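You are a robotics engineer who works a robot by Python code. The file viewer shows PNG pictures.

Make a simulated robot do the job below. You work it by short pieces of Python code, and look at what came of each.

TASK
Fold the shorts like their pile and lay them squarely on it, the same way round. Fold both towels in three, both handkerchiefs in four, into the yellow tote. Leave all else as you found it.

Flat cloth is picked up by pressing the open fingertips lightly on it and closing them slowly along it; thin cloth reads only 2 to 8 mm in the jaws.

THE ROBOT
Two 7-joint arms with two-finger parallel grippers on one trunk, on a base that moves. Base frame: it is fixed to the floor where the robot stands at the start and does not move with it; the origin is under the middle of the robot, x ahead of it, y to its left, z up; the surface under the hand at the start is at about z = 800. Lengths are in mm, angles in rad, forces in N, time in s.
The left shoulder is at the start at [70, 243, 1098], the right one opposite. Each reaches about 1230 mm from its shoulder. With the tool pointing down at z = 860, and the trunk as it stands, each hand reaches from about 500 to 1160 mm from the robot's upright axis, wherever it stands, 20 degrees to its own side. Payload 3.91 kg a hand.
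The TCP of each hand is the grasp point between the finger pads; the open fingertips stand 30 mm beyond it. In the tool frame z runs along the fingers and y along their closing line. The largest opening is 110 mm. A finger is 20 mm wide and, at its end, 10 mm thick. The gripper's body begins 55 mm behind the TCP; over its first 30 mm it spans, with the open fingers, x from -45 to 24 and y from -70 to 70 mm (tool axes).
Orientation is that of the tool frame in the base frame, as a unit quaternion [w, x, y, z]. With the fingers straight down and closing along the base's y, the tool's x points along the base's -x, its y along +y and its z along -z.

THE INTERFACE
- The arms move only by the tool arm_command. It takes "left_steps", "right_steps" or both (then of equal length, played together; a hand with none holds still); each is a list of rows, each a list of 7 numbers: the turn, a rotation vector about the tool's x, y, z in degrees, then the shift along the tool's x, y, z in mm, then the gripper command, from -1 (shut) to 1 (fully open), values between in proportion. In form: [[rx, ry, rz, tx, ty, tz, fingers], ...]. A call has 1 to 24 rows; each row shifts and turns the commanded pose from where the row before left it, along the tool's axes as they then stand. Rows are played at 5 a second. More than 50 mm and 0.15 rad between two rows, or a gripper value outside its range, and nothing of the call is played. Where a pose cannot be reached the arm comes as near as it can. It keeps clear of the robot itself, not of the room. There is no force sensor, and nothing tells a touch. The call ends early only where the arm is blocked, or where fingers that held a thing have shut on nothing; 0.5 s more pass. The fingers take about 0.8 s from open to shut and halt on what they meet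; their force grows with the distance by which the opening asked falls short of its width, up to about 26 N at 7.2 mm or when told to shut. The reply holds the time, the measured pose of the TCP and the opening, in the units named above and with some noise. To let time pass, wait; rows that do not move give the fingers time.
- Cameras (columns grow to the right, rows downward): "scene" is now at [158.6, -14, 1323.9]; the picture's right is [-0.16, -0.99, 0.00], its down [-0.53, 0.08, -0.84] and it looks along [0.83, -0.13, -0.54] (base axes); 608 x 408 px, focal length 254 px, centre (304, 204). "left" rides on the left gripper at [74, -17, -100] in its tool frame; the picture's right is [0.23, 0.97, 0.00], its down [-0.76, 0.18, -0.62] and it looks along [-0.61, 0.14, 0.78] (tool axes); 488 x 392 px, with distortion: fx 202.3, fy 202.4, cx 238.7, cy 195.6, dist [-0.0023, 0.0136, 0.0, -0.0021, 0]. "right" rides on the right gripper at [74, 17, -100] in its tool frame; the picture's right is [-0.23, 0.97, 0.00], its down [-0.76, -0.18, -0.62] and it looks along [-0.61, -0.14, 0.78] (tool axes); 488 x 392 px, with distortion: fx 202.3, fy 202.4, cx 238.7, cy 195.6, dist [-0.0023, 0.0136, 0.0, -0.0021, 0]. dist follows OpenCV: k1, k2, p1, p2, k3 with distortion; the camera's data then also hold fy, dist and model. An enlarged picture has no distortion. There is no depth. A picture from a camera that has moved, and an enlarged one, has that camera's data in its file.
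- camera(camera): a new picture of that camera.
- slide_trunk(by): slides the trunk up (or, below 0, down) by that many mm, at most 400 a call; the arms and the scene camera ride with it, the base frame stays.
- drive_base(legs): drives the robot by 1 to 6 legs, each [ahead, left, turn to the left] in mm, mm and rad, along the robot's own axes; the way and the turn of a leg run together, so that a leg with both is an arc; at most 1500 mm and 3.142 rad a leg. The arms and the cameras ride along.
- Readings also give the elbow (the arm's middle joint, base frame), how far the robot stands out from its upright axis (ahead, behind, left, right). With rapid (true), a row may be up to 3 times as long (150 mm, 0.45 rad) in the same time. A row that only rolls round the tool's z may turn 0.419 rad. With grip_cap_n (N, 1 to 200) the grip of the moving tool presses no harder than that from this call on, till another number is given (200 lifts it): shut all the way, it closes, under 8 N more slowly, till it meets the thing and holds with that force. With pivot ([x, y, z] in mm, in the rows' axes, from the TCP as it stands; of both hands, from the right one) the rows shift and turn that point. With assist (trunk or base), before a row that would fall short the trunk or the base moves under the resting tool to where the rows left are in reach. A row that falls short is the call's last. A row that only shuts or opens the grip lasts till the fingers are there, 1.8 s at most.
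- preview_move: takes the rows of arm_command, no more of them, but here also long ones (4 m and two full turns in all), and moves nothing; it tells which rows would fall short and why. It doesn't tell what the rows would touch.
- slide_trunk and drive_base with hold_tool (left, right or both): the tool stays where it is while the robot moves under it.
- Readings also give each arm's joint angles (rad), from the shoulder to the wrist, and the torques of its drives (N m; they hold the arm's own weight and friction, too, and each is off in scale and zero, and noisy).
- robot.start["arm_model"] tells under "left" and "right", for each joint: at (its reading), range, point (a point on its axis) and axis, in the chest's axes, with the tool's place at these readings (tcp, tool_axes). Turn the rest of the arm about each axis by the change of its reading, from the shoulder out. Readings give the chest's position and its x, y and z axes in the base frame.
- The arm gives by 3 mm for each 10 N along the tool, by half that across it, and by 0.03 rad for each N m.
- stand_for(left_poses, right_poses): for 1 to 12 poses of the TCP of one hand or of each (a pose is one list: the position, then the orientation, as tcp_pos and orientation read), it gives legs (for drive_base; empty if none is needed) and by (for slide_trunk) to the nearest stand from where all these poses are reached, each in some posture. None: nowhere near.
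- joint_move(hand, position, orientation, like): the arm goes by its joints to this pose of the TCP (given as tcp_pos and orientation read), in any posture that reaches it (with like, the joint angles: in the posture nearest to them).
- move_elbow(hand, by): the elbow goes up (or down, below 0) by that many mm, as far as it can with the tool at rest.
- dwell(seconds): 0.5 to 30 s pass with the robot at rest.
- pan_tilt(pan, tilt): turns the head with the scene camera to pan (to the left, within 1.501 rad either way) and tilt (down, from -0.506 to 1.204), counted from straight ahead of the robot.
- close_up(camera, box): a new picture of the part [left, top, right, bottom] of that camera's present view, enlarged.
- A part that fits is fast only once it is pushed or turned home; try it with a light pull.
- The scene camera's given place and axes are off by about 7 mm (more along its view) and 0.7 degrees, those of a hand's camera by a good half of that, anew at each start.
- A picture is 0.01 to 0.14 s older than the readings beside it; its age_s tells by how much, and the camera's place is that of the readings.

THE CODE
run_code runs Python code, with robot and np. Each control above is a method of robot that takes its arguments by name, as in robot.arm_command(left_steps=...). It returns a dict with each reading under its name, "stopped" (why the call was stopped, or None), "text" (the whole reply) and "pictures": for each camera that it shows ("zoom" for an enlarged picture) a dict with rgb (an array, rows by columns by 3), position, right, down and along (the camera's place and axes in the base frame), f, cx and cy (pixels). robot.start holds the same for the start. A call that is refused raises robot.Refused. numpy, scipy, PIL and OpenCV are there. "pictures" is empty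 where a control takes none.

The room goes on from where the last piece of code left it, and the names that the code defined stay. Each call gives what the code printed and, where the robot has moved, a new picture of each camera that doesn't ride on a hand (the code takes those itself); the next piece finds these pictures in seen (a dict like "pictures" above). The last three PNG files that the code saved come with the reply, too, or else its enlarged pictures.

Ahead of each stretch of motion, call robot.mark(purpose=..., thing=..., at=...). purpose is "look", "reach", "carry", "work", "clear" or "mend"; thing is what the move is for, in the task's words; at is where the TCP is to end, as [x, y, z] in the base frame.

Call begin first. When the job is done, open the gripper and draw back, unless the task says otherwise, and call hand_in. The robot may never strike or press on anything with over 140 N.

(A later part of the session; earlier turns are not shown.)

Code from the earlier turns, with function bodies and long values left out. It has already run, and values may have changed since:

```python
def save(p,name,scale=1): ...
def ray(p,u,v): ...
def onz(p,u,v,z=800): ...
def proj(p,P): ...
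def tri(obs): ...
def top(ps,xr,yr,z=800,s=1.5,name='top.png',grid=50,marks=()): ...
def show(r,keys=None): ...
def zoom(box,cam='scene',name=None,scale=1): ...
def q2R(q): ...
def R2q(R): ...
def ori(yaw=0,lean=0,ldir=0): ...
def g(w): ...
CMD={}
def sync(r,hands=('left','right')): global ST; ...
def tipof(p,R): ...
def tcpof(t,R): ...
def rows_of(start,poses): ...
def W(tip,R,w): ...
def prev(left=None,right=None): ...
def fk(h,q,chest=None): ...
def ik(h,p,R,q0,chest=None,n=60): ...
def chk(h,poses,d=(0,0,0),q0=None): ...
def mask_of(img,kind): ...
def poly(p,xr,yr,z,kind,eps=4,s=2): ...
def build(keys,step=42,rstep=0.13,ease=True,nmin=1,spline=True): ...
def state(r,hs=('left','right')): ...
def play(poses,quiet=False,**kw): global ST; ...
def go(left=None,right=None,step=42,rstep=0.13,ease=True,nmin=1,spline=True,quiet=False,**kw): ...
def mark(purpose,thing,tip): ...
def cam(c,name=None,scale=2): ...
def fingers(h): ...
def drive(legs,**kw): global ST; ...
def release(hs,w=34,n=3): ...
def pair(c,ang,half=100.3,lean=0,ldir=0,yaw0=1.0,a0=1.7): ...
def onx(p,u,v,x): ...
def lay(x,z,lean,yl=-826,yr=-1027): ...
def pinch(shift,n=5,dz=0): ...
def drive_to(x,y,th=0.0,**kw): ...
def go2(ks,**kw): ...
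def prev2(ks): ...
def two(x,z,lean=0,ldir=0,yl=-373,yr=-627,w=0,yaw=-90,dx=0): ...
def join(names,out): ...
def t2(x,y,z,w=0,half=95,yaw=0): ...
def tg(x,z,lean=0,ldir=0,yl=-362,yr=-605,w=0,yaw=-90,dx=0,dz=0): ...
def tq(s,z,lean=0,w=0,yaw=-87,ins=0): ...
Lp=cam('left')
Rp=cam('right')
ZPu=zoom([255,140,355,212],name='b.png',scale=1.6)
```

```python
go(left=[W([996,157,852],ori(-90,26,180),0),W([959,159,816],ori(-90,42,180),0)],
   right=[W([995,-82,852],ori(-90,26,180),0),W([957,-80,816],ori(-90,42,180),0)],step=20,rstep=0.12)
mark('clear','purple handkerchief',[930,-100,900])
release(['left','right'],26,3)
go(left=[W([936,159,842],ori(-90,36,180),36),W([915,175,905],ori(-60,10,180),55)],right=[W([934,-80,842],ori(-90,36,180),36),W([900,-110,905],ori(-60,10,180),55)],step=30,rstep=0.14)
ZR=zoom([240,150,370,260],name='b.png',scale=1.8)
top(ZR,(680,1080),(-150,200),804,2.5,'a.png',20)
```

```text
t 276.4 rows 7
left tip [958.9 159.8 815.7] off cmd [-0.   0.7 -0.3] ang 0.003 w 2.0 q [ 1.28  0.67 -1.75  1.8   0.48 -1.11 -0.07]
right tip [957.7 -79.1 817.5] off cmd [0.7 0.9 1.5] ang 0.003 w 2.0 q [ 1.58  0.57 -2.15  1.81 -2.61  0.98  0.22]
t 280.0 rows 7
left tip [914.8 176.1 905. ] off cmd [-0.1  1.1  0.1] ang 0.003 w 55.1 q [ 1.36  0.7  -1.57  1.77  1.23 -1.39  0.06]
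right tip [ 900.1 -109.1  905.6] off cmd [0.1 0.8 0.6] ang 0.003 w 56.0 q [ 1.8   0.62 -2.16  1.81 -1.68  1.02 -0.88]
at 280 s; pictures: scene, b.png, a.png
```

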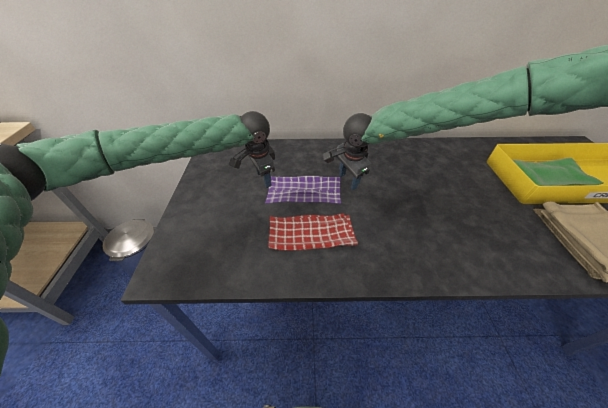

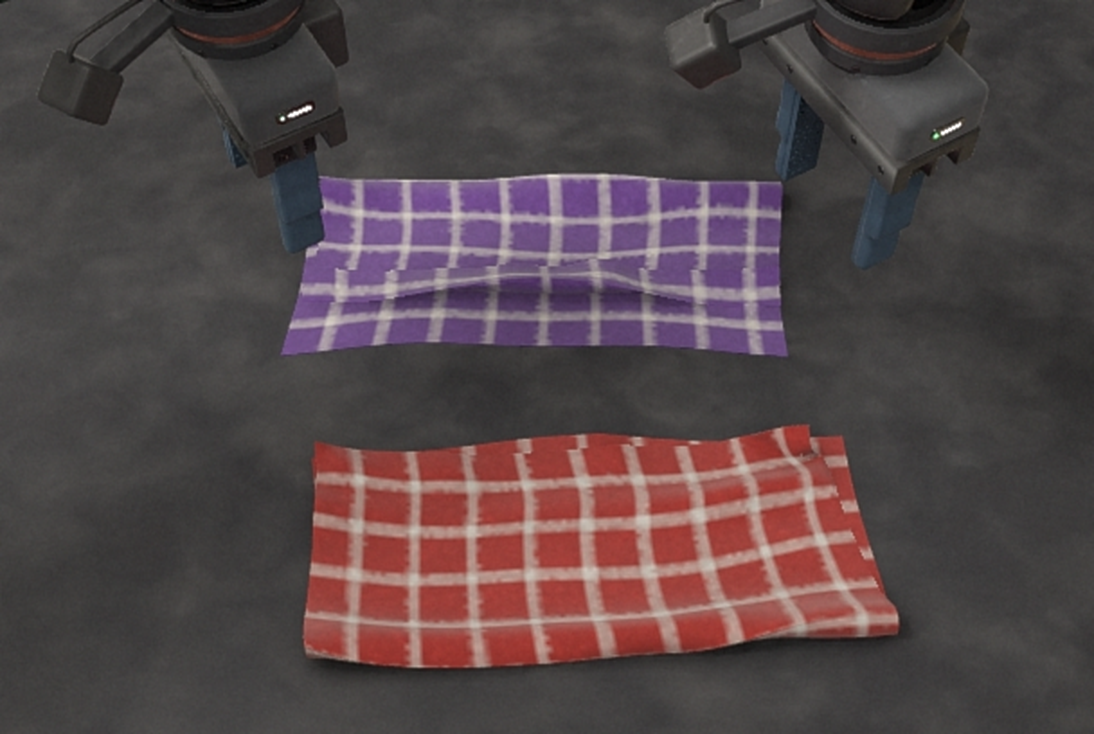

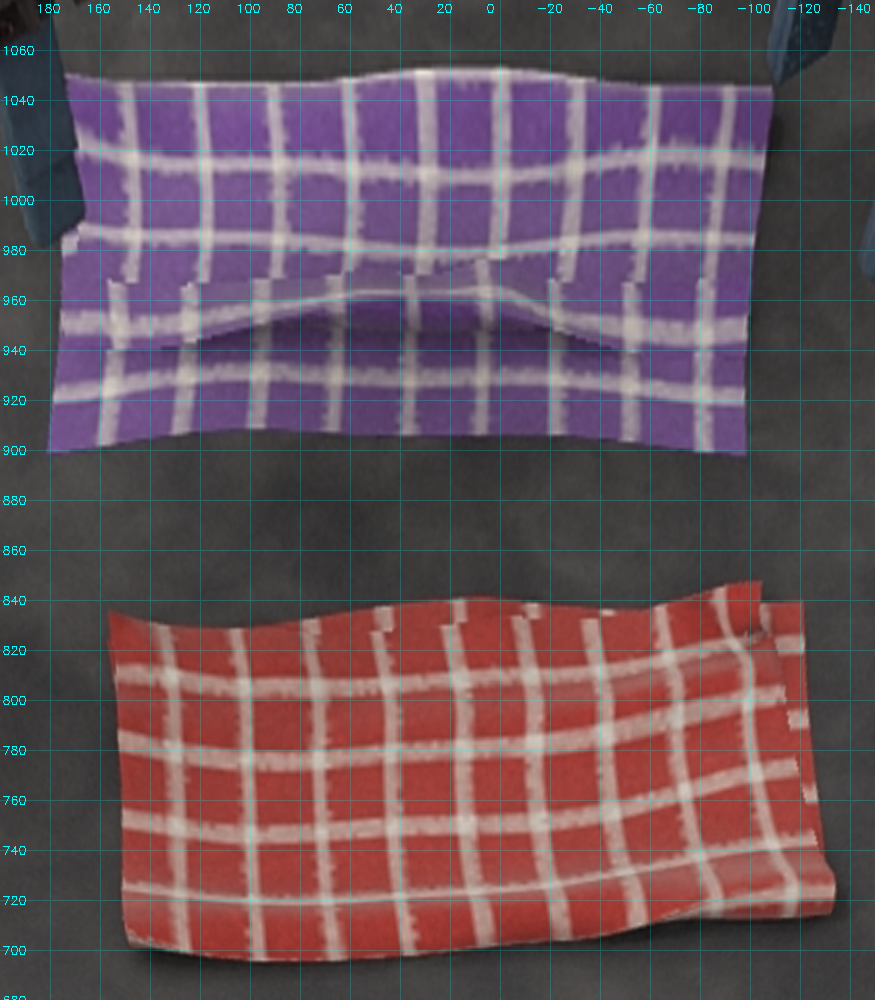

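```python
Lp=cam('left','b.png');Rp=cam('right','c.png')
Za=zoom([262,168,348,212],name='a.png',scale=2.2)
```

```text
at 280 s; pictures: b.png, c.png, a.png
```

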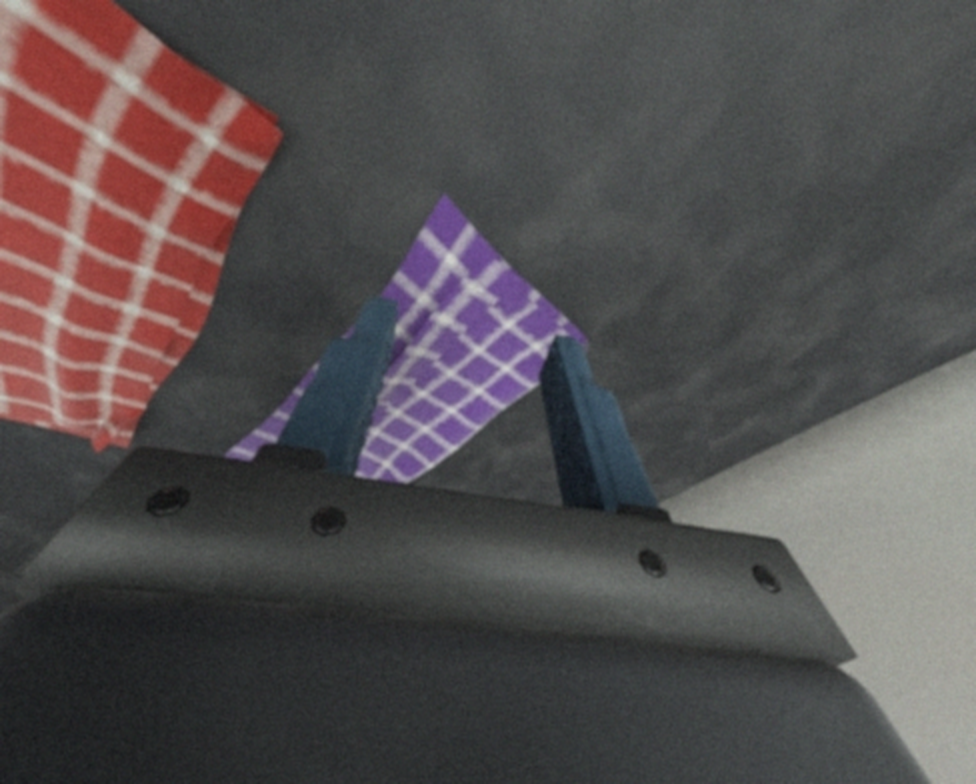

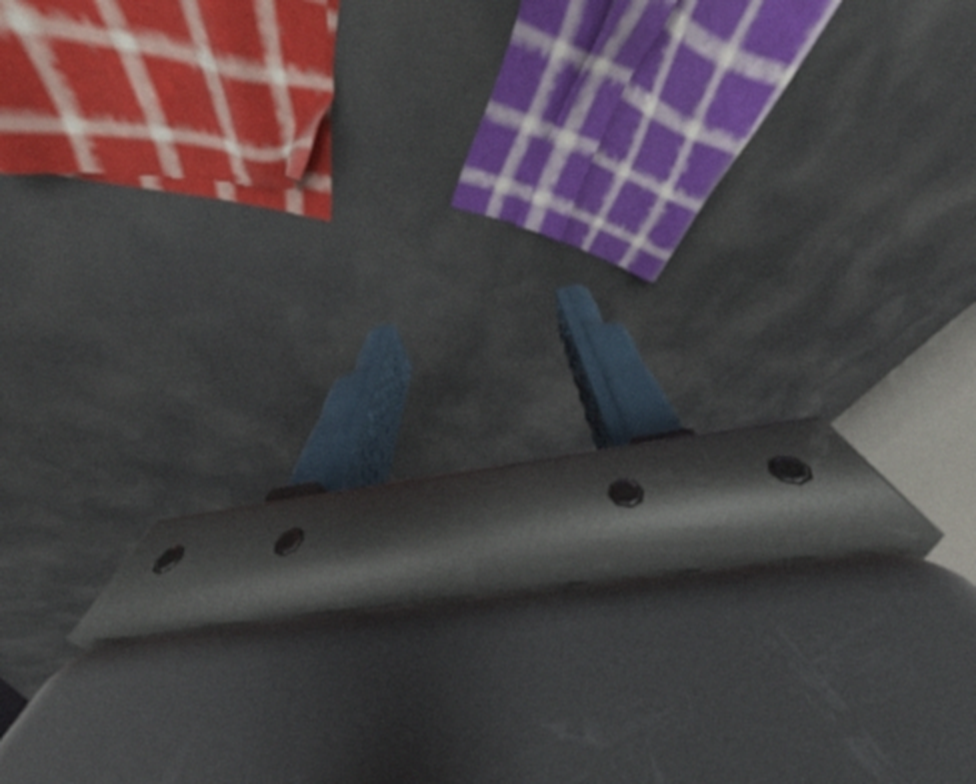

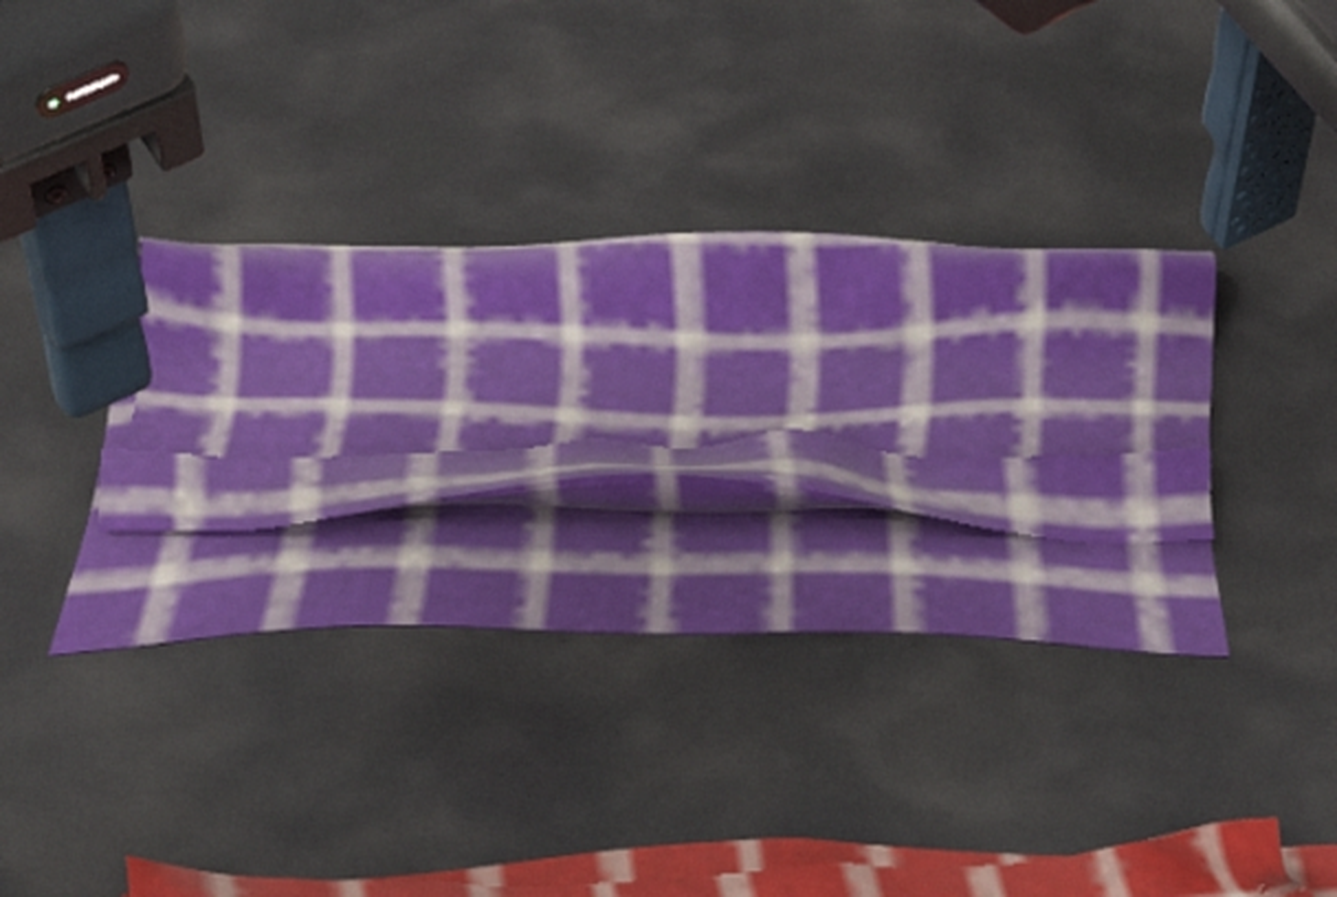

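```python
mark('mend','purple handkerchief',[947,-68,801])
go(left=[W([975,148,850],ori(-85),14),W([992,140,815],ori(-90),6),W([992,140,800],ori(-90),6)],
   right=[W([972,-78,850],ori(-85),14),W([992,-68,815],ori(-90),6),W([992,-68,799.5],ori(-90),6)],step=24)
ps={h:[(CMD[h][0]+[-(w-6)/2,0,0],CMD[h][1],w) for w in (16,27,38,49,60,71,82,90)] for h in ('left','right')}
play(ps)
Lp=cam('left','b.png');Rp=cam('right','c.png')
Za=zoom([255,160,355,222],name='a.png',scale=2.2)
```

```text
t 282.4 rows 7
left tip [992.2 141.2 801.5] off cmd [0.1 1.2 1.5] ang 0.007 w 5.2 q [ 1.3   0.48 -1.61  1.35  1.36 -1.35 -0.68]
right tip [991.9 -67.4 801. ] off cmd [0.  0.6 1.5] ang 0.004 w 6.7 q [ 1.59  0.41 -2.1   1.35 -1.44  1.06 -0.66]
t 284.4 rows 8
left tip [950.1 141.2 801.4] off cmd [0.2 1.2 1.4] ang 0.004 w 90.0 q [ 1.3   0.53 -1.63  1.48  1.35 -1.35 -0.59]
right tip [950.7 -66.1 801.5] off cmd [0.7 1.9 2. ] ang 0.002 w 89.3 q [ 1.61  0.45 -2.12  1.48 -1.48  1.04 -0.57]
at 284 s; pictures: scene, b.png, c.png, a.png
```

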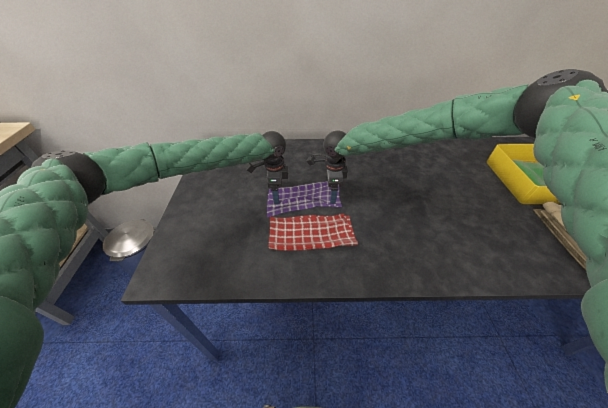

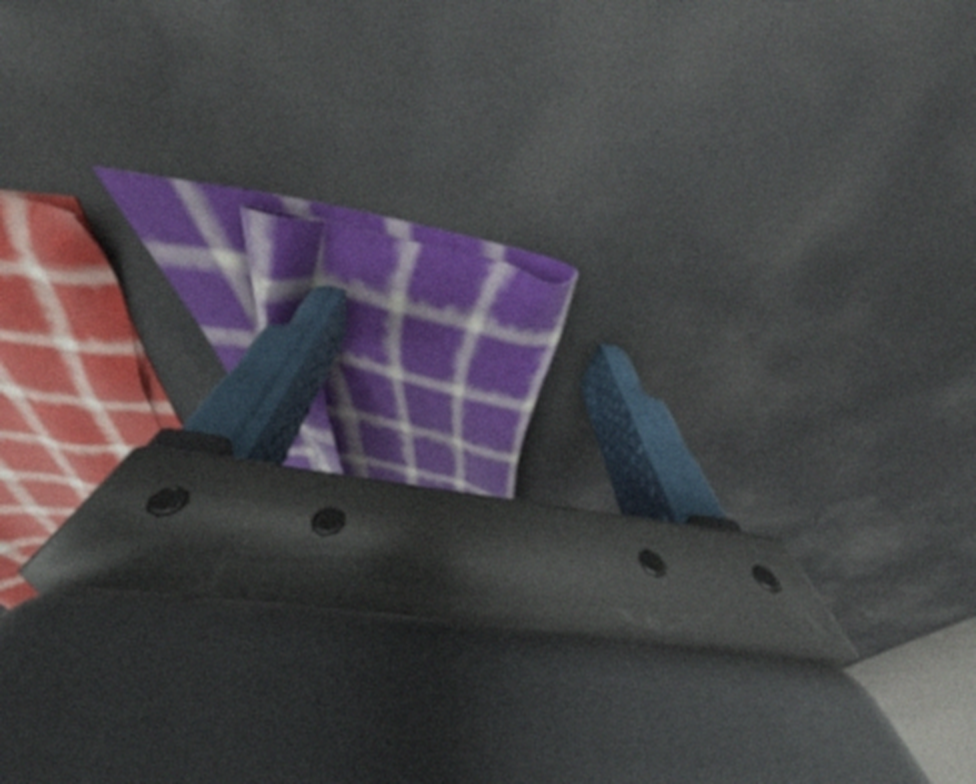

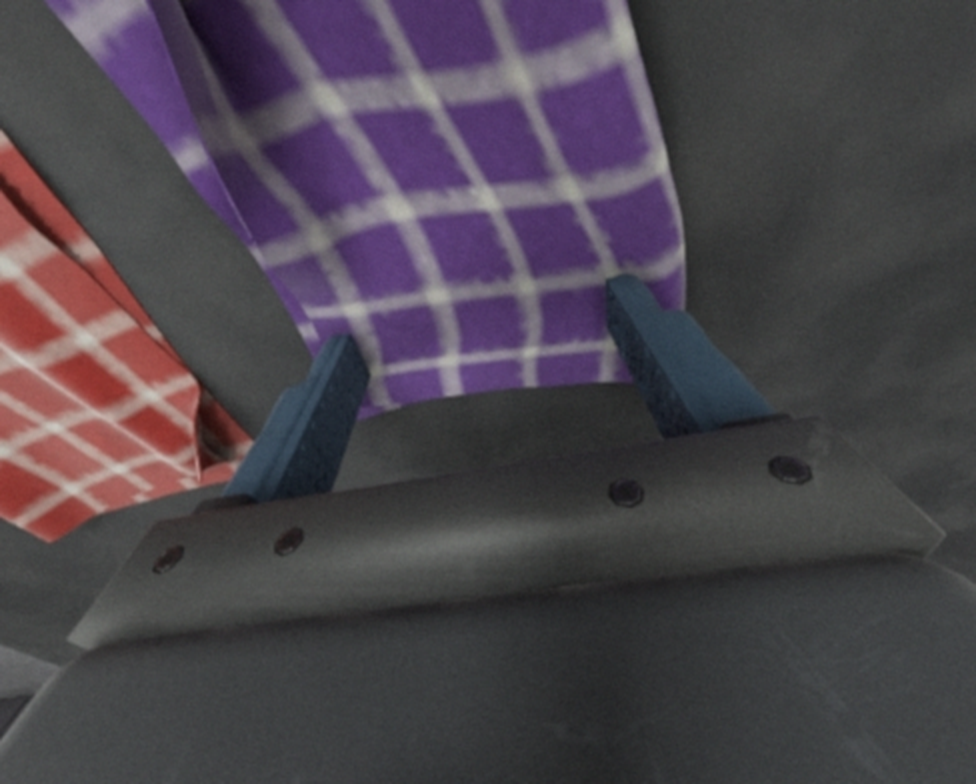

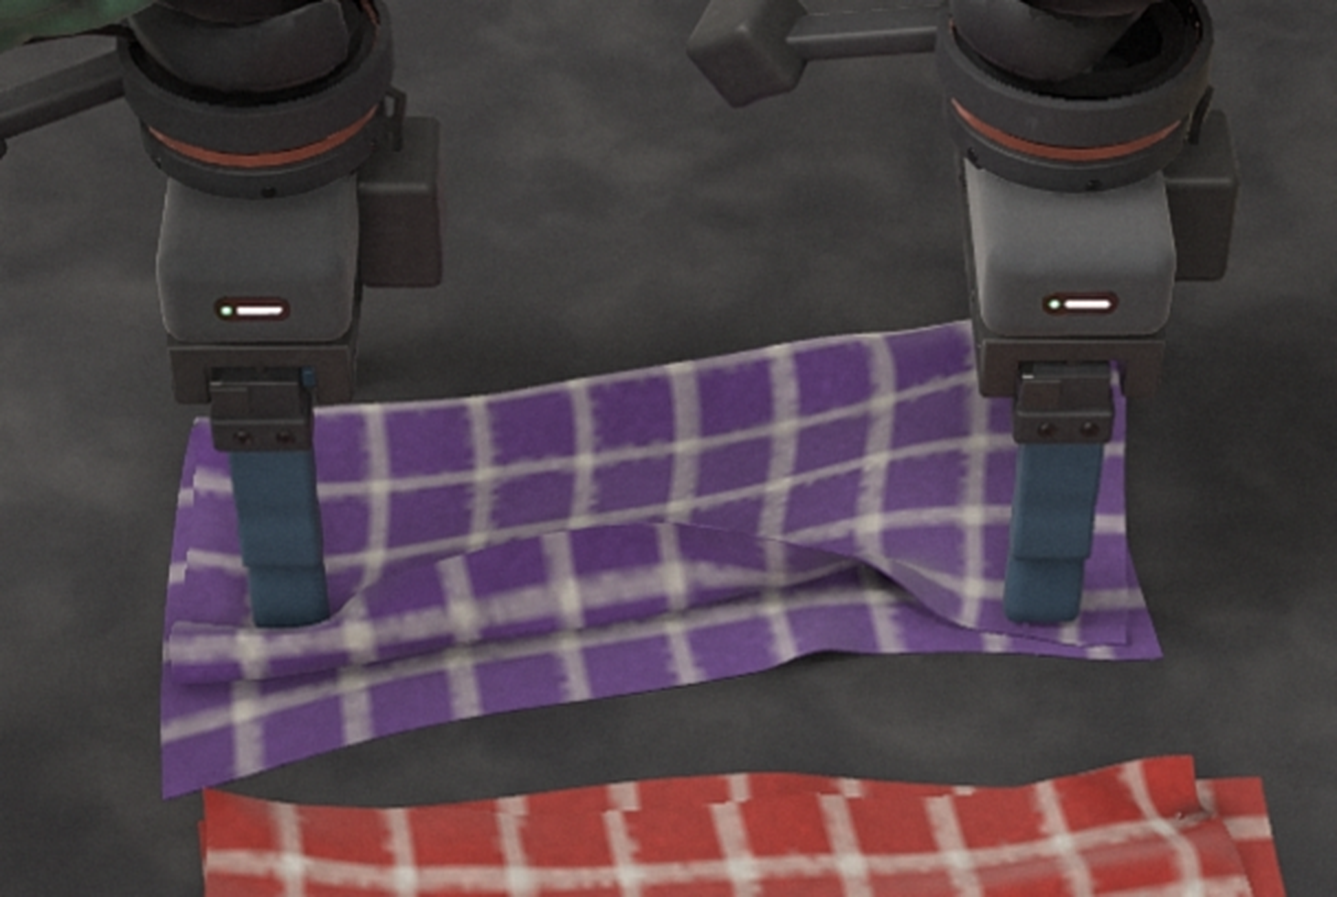

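```python
S=cam('scene','s.png'); L=cam('left','l.png'); Rr=cam('right','r.png')
```

```text
at 284 s; pictures: s.png, l.png, r.png
```

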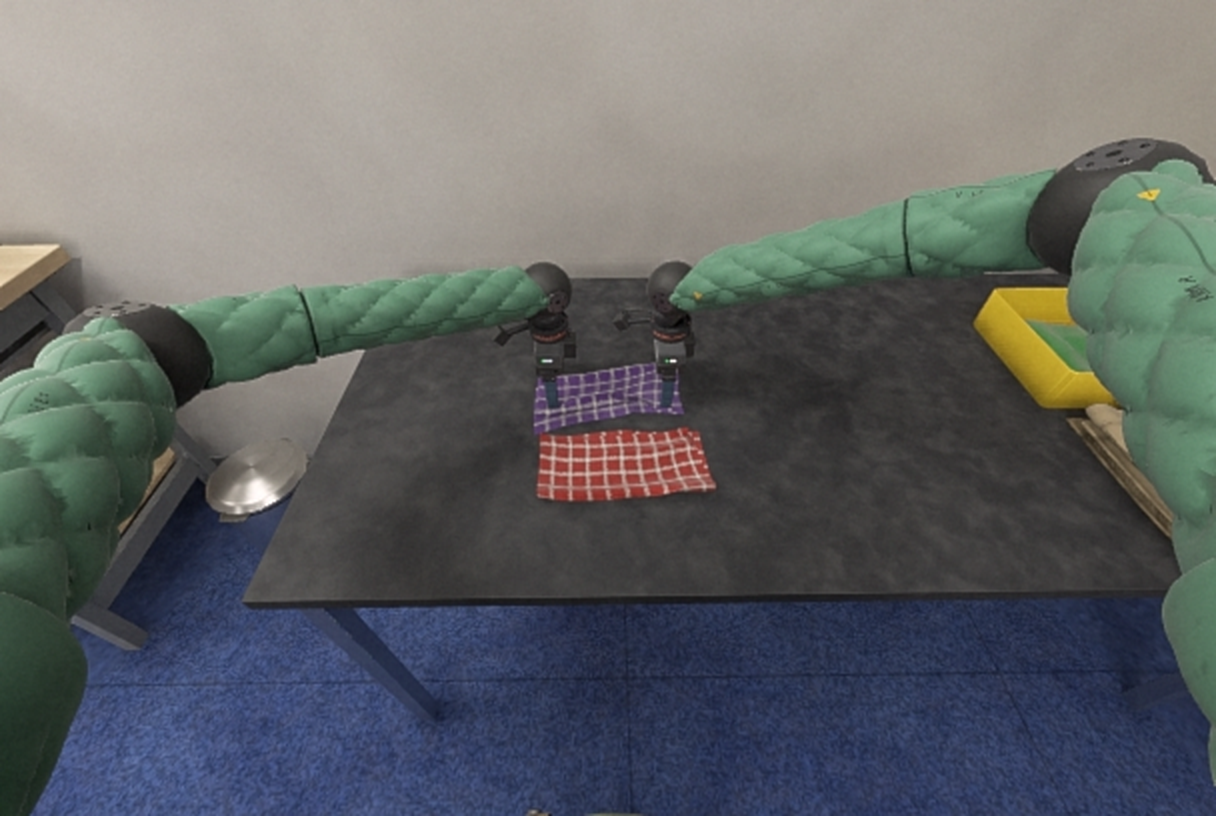

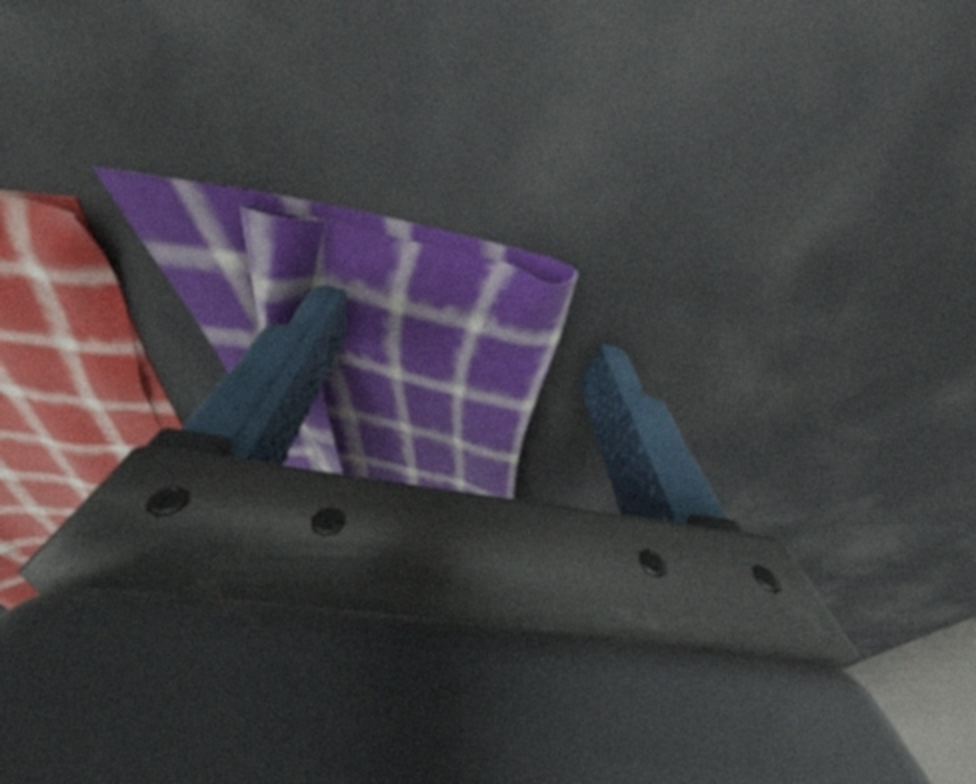

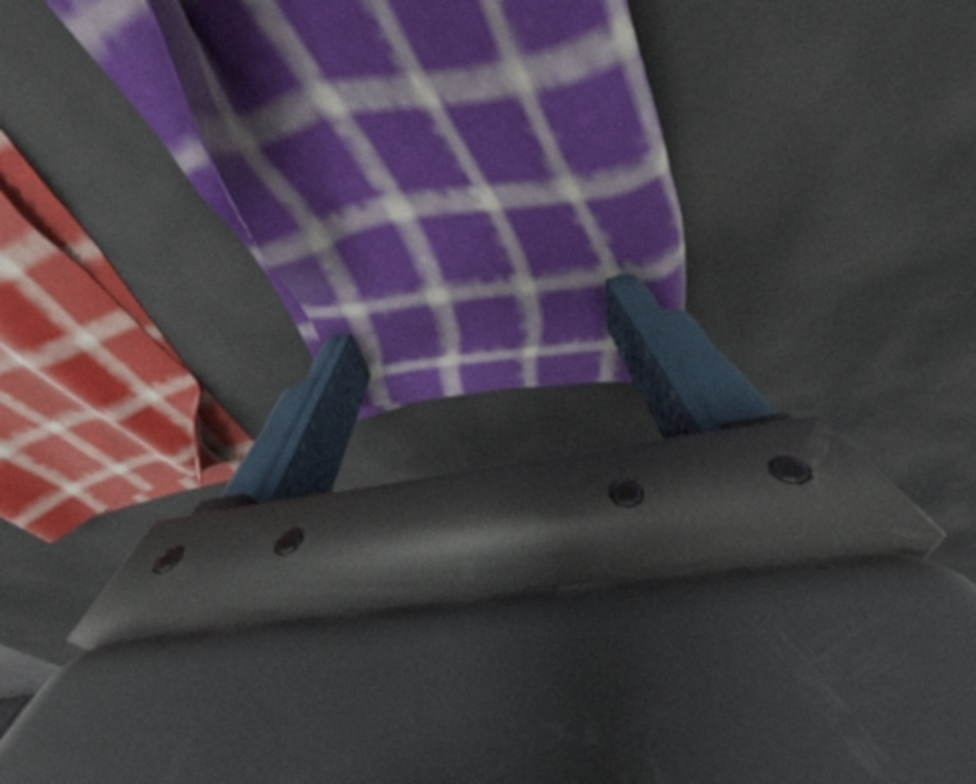

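```python
Z=zoom([250,165,370,255],'scene','z1.png',2)
ZL=zoom([30,70,330,270],'left','z2.png',2)
top(Z,(680,1080),(-170,230),803,2.2,'top.png',marks=fingers('left')+fingers('right'));
```

```text
at 284 s; pictures: z1.png, z2.png, top.png
```

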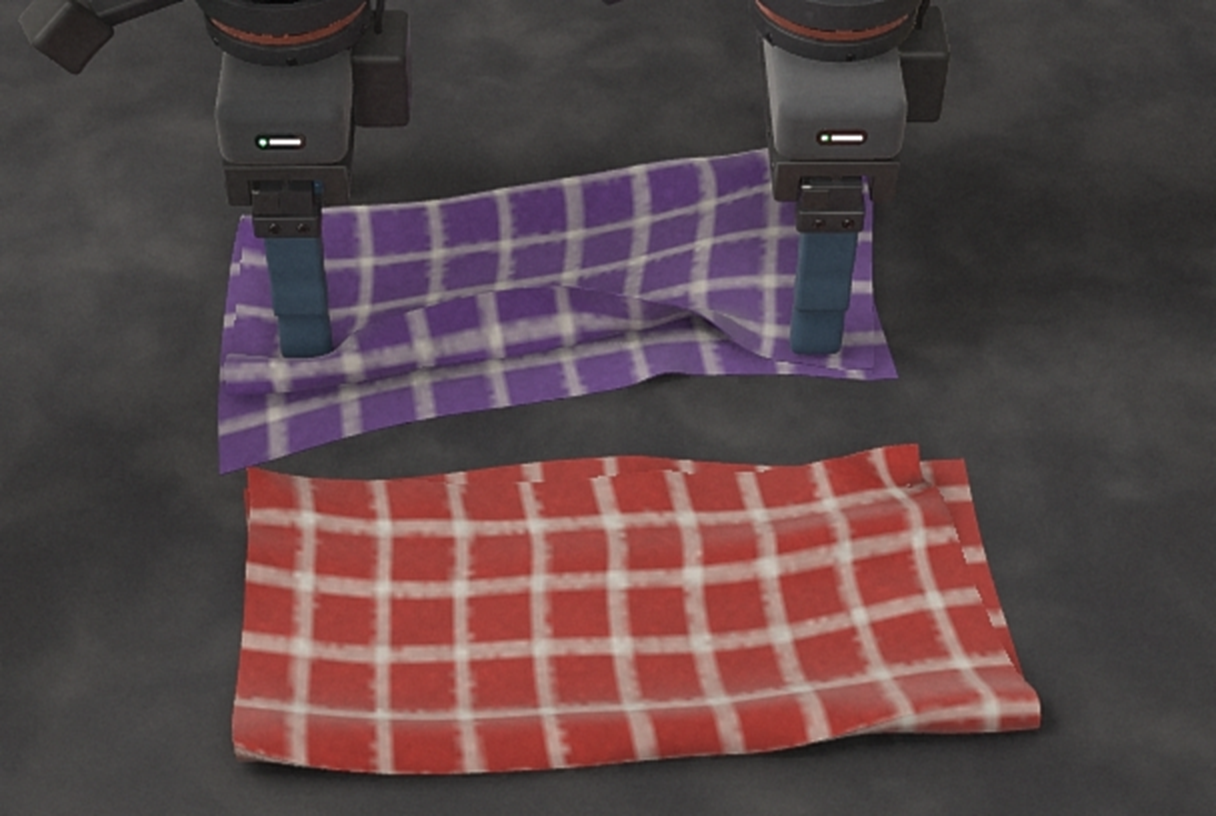

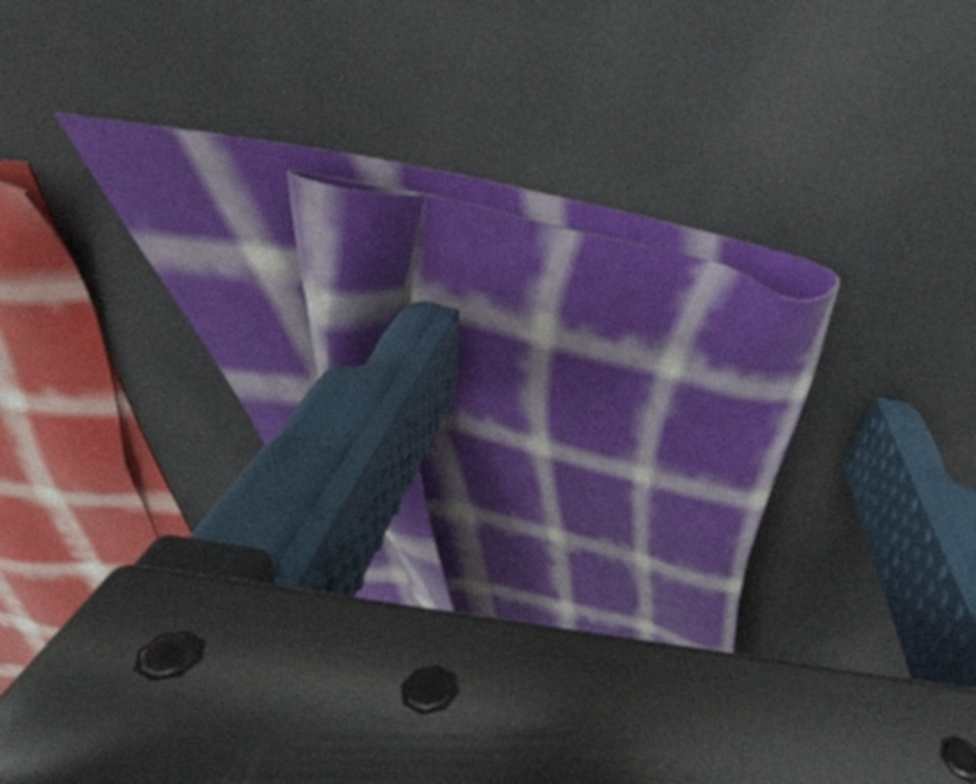

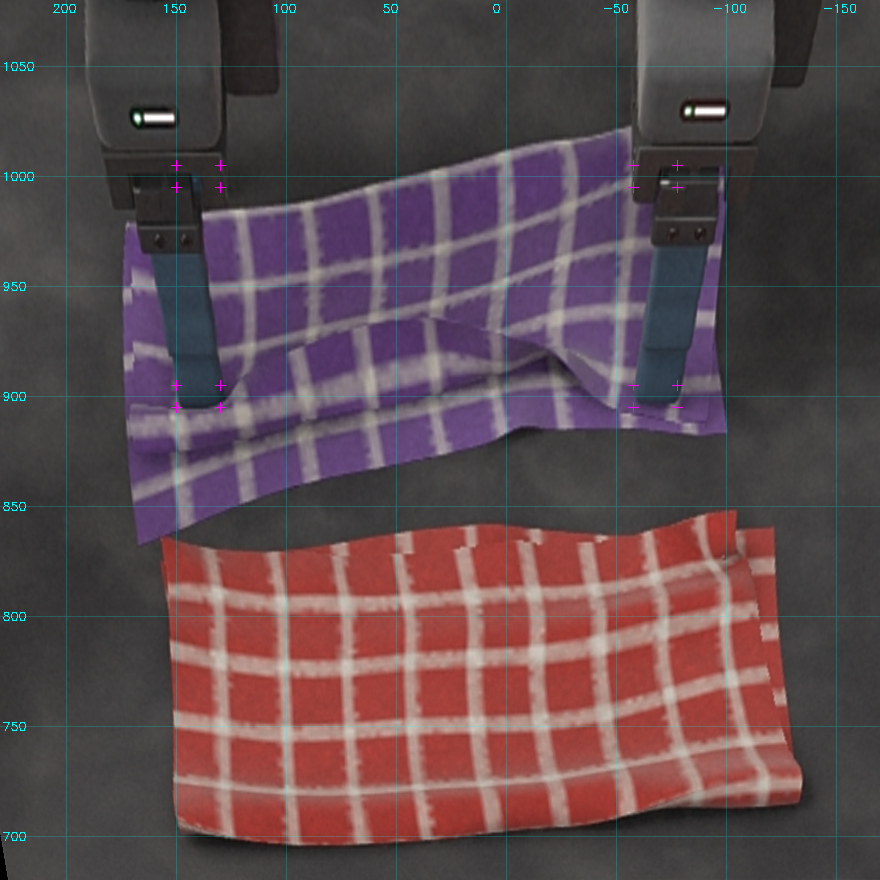

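```python
ZL2=zoom([110,130,230,250],'left','z1.png',2)
ZR2=zoom([0,0,220,200],'right','z2.png',2)
Z2=zoom([265,185,345,225],'scene','z3.png',2)
print(ZL2['rgb'].shape,ZR2['rgb'].shape,Z2['rgb'].shape, L['position'],Rr['position'],S['position'])
```

```text
(392, 488, 3) (392, 488, 3) (408, 608, 3) [934.1 214.4 931.3] [967.6   7.2 932.3] [ 253.5   37.5 1479.6]
at 284 s; pictures: z1.png, z2.png, z3.png
```

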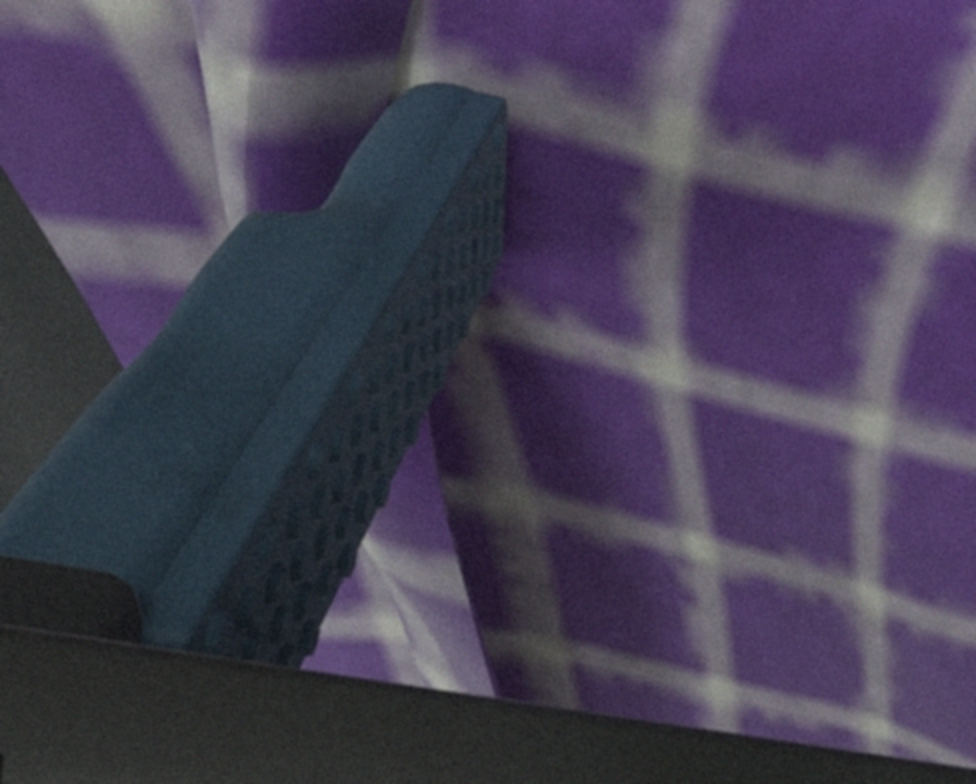

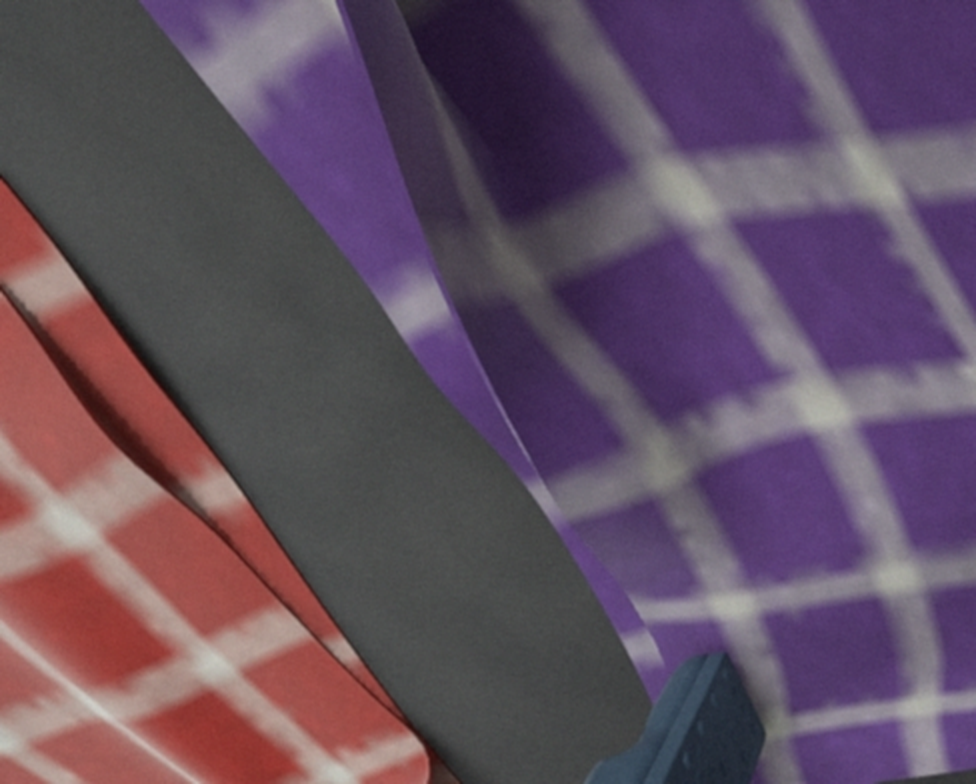

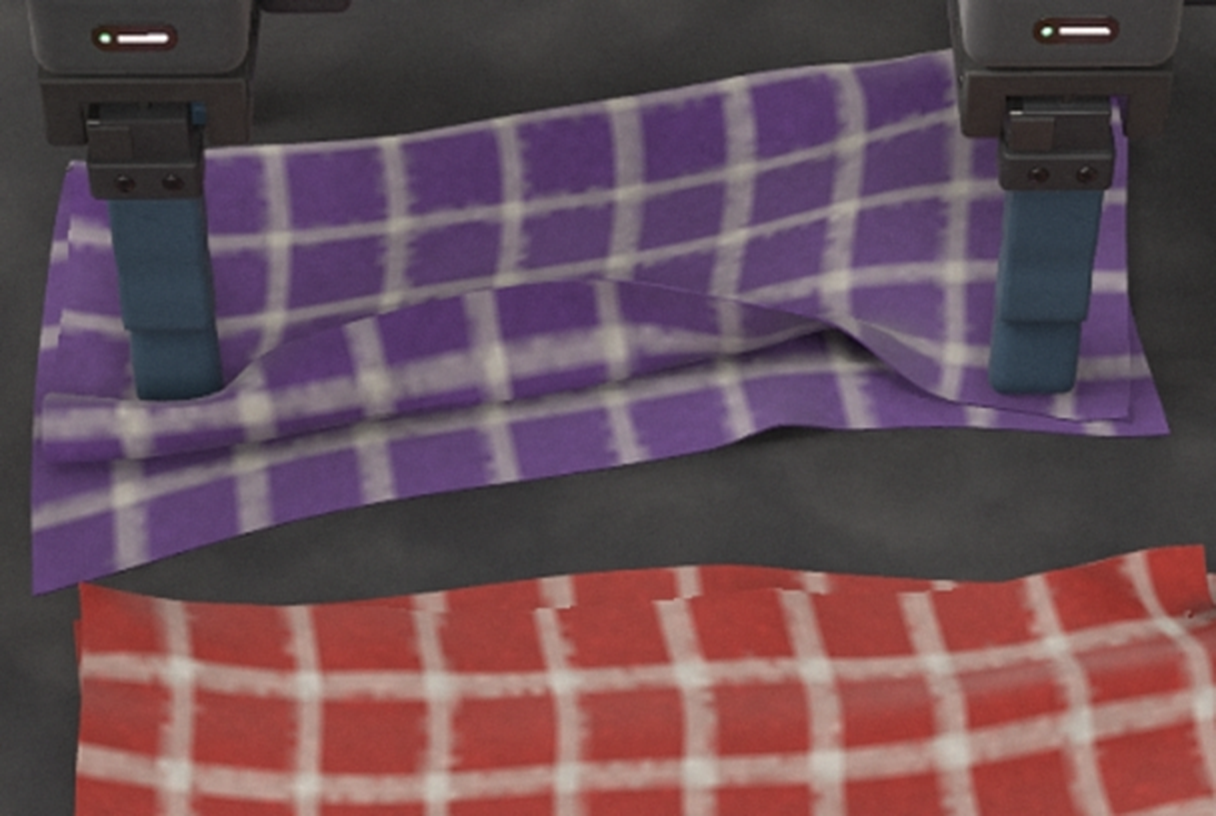

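```python
for uv in [(360,320),(480,291),(607,281),(722,298)]:
    print(uv,tri([(ZL2,468/2,585/2),(Z2,uv[0]/2,uv[1]/2)]), tri([(ZR2,437/2,265/2),(Z2,uv[0]/2,uv[1]/2)]))
print(tri([(ZR2,437/2,265/2),(Z2,835/2,325/2)]))
for uv in [(45,395),(45,460),(33,595),(70,162)]:
    print(uv,onz(Z2,uv[0]/2,uv[1]/2,803).round())
print(tri([(ZL,425/2,196/2),(Z2,45/2,395/2)]),tri([(ZL,290/2,172/2),(Z2,45/2,395/2)]),tri([(ZL,56/2,113/2),(Z2,33/2,595/2)]))
for uv in [(425,196),(290,172),(56,113),(838,275),(560,230),(720,262)]:
    print(uv,onz(ZL,uv[0]/2,uv[1]/2,804).round())
```

```text
(360, 320) (array([905.32961283,  93.23834246, 820.0852588 ]), [1.0, 1.0]) (array([901.18751217,  51.44404478, 823.0061276 ]), [42.1, 42.1])
(480, 291) (array([908.72740565,  71.86821452, 813.6074676 ]), [10.7, 10.7]) (array([905.95185482,  37.09391341, 827.77176259]), [27.8, 27.8])
(607, 281) (array([910.32502108,  47.81588843, 803.89675949]), [21.3, 21.3]) (array([907.83315154,  21.89396105, 829.3684168 ]), [12.6, 12.6])
(722, 298) (array([909.54169488,  24.15359363, 790.95233023]), [28.6, 28.6]) (array([905.76081072,   8.15299624, 826.09919079]), [1.2, 1.2])
(array([901.94147776,  -5.32467067, 821.48432942]), [14.8, 14.8])
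(45, 395) [895. 170. 803.]
(45, 460) [874. 168. 803.]
(33, 595) [832. 167. 803.]
(70, 162) [978. 172. 803.]
(array([896.85169114, 169.44285469, 802.36825785]), [1.3, 1.3]) (array([880.96439017, 169.84607664, 816.94696769]), [2.4, 2.4]) (array([833.88384076, 167.22893908, 800.71958504]), [0.2, 0.2])
(425, 196) [898. 169. 804.]
(290, 172) [874. 167. 804.]
(56, 113) [836. 168. 804.]
(838, 275) [977. 172. 804.]
(560, 230) [923. 168. 804.]
(720, 262) [954. 169. 804.]
at 284 s; pictures: none, as the robot has not moved
```

```python
R90=ori(-90)
mark('mend','purple handkerchief',(932,118,808))
go(left=[W((958,138,814),R90,80),W((945,128,820),R90,40),W((934,118,809),R90,14)],step=14)
Z2=zoom([265,185,345,225],'scene','z3.png',2); ZL=zoom([30,70,330,270],'left','z2.png',2)
```

```text
t 285.6 rows 4
left tip [933.8 118.8 808.7] off cmd [-0.1  0.8 -0.3] ang 0.004 w 14.6 q [ 1.3   0.52 -1.62  1.52  1.33 -1.37 -0.54]
at 286 s; pictures: scene, z3.png, z2.png
```

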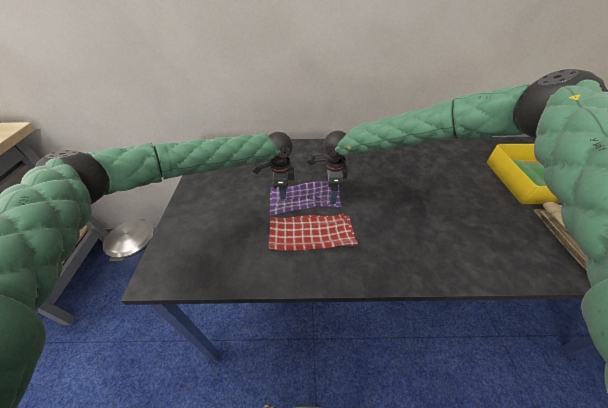

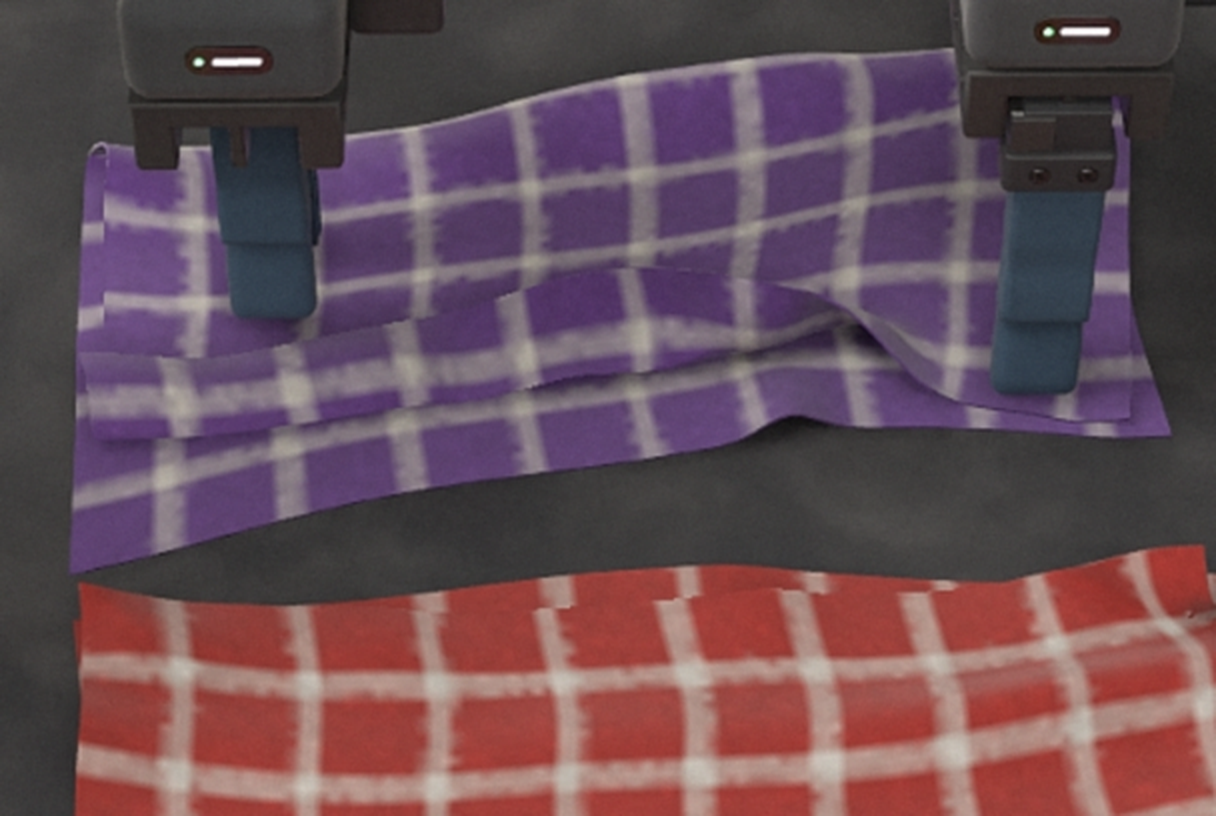

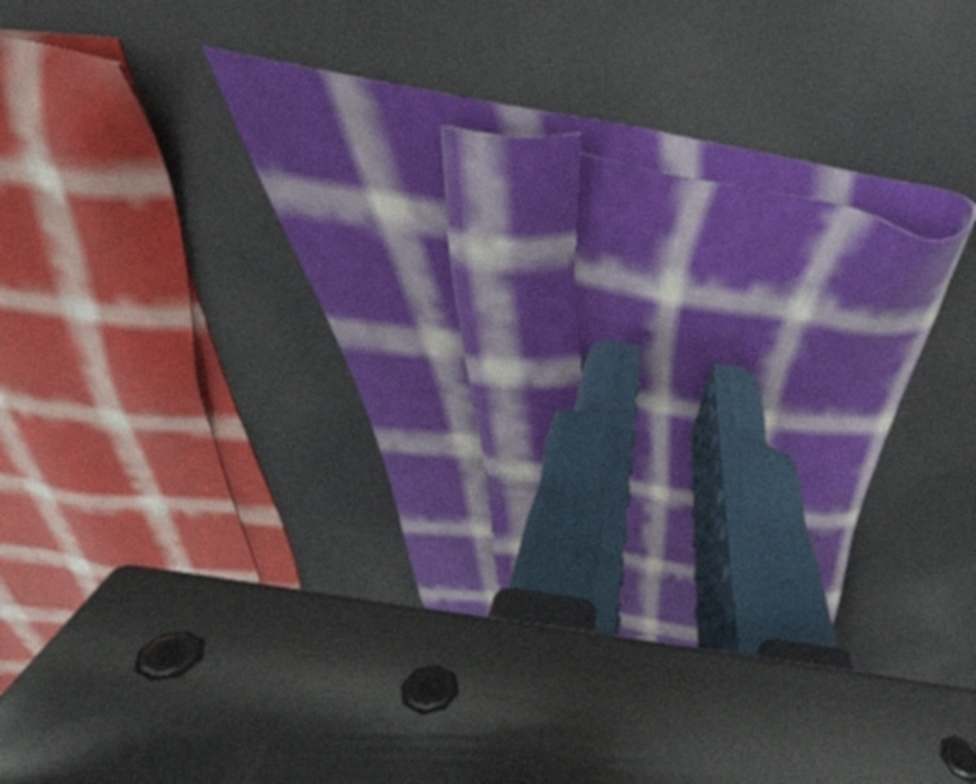

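```python
for a,b in [((580,132),(82,352)),((577,242),(175,358)),((580,370),(288,345)),((443,126),(90,437)),((490,252),(180,400)),((497,371),(297,387)),((520,470),(410,370)),((670,290),(197,300)),((803,308),(195,222)),((205,46),(70,573))]:
    print(a,b,tri([(ZL,a[0]/2,a[1]/2),(Z2,b[0]/2,b[1]/2)]))
ZR2=zoom([0,0,220,200],'right','z2.png',2)
top(Z2,(800,1060),(-120,200),803,3,'top.png',marks=fingers('left')+fingers('right'));
```

```text
(580, 132) (82, 352) (array([907.08030052, 162.24762929, 806.00512168]), [0.0, 0.0])
(577, 242) (175, 358) (array([909.19703743, 140.3961645 , 801.49101997]), [0.3, 0.3])
(580, 370) (288, 345) (array([913.65696466, 112.20782282, 802.3189802 ]), [0.6, 0.6])
(443, 126) (90, 437) (array([882.00841802, 157.56612755, 803.02121354]), [0.8, 0.8])
(490, 252) (180, 400) (array([892.21835944, 136.74326032, 805.23647088]), [0.7, 0.7])
(497, 371) (297, 387) (array([895.71990063, 109.198014  , 805.75074008]), [0.1, 0.1])
(520, 470) (410, 370) (array([902.88648071,  81.74119804, 804.98756251]), [0.8, 0.8])
(670, 290) (197, 300) (array([929.67170128, 135.70344818, 801.79181195]), [0.6, 0.6])
(803, 308) (195, 222) (array([958.93504549, 138.20433343, 800.80762541]), [0.9, 0.9])
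(205, 46) (70, 573) (array([840.82450668, 159.49146426, 800.47610846]), [0.0, 0.0])
at 286 s; pictures: z2.png, top.png
```

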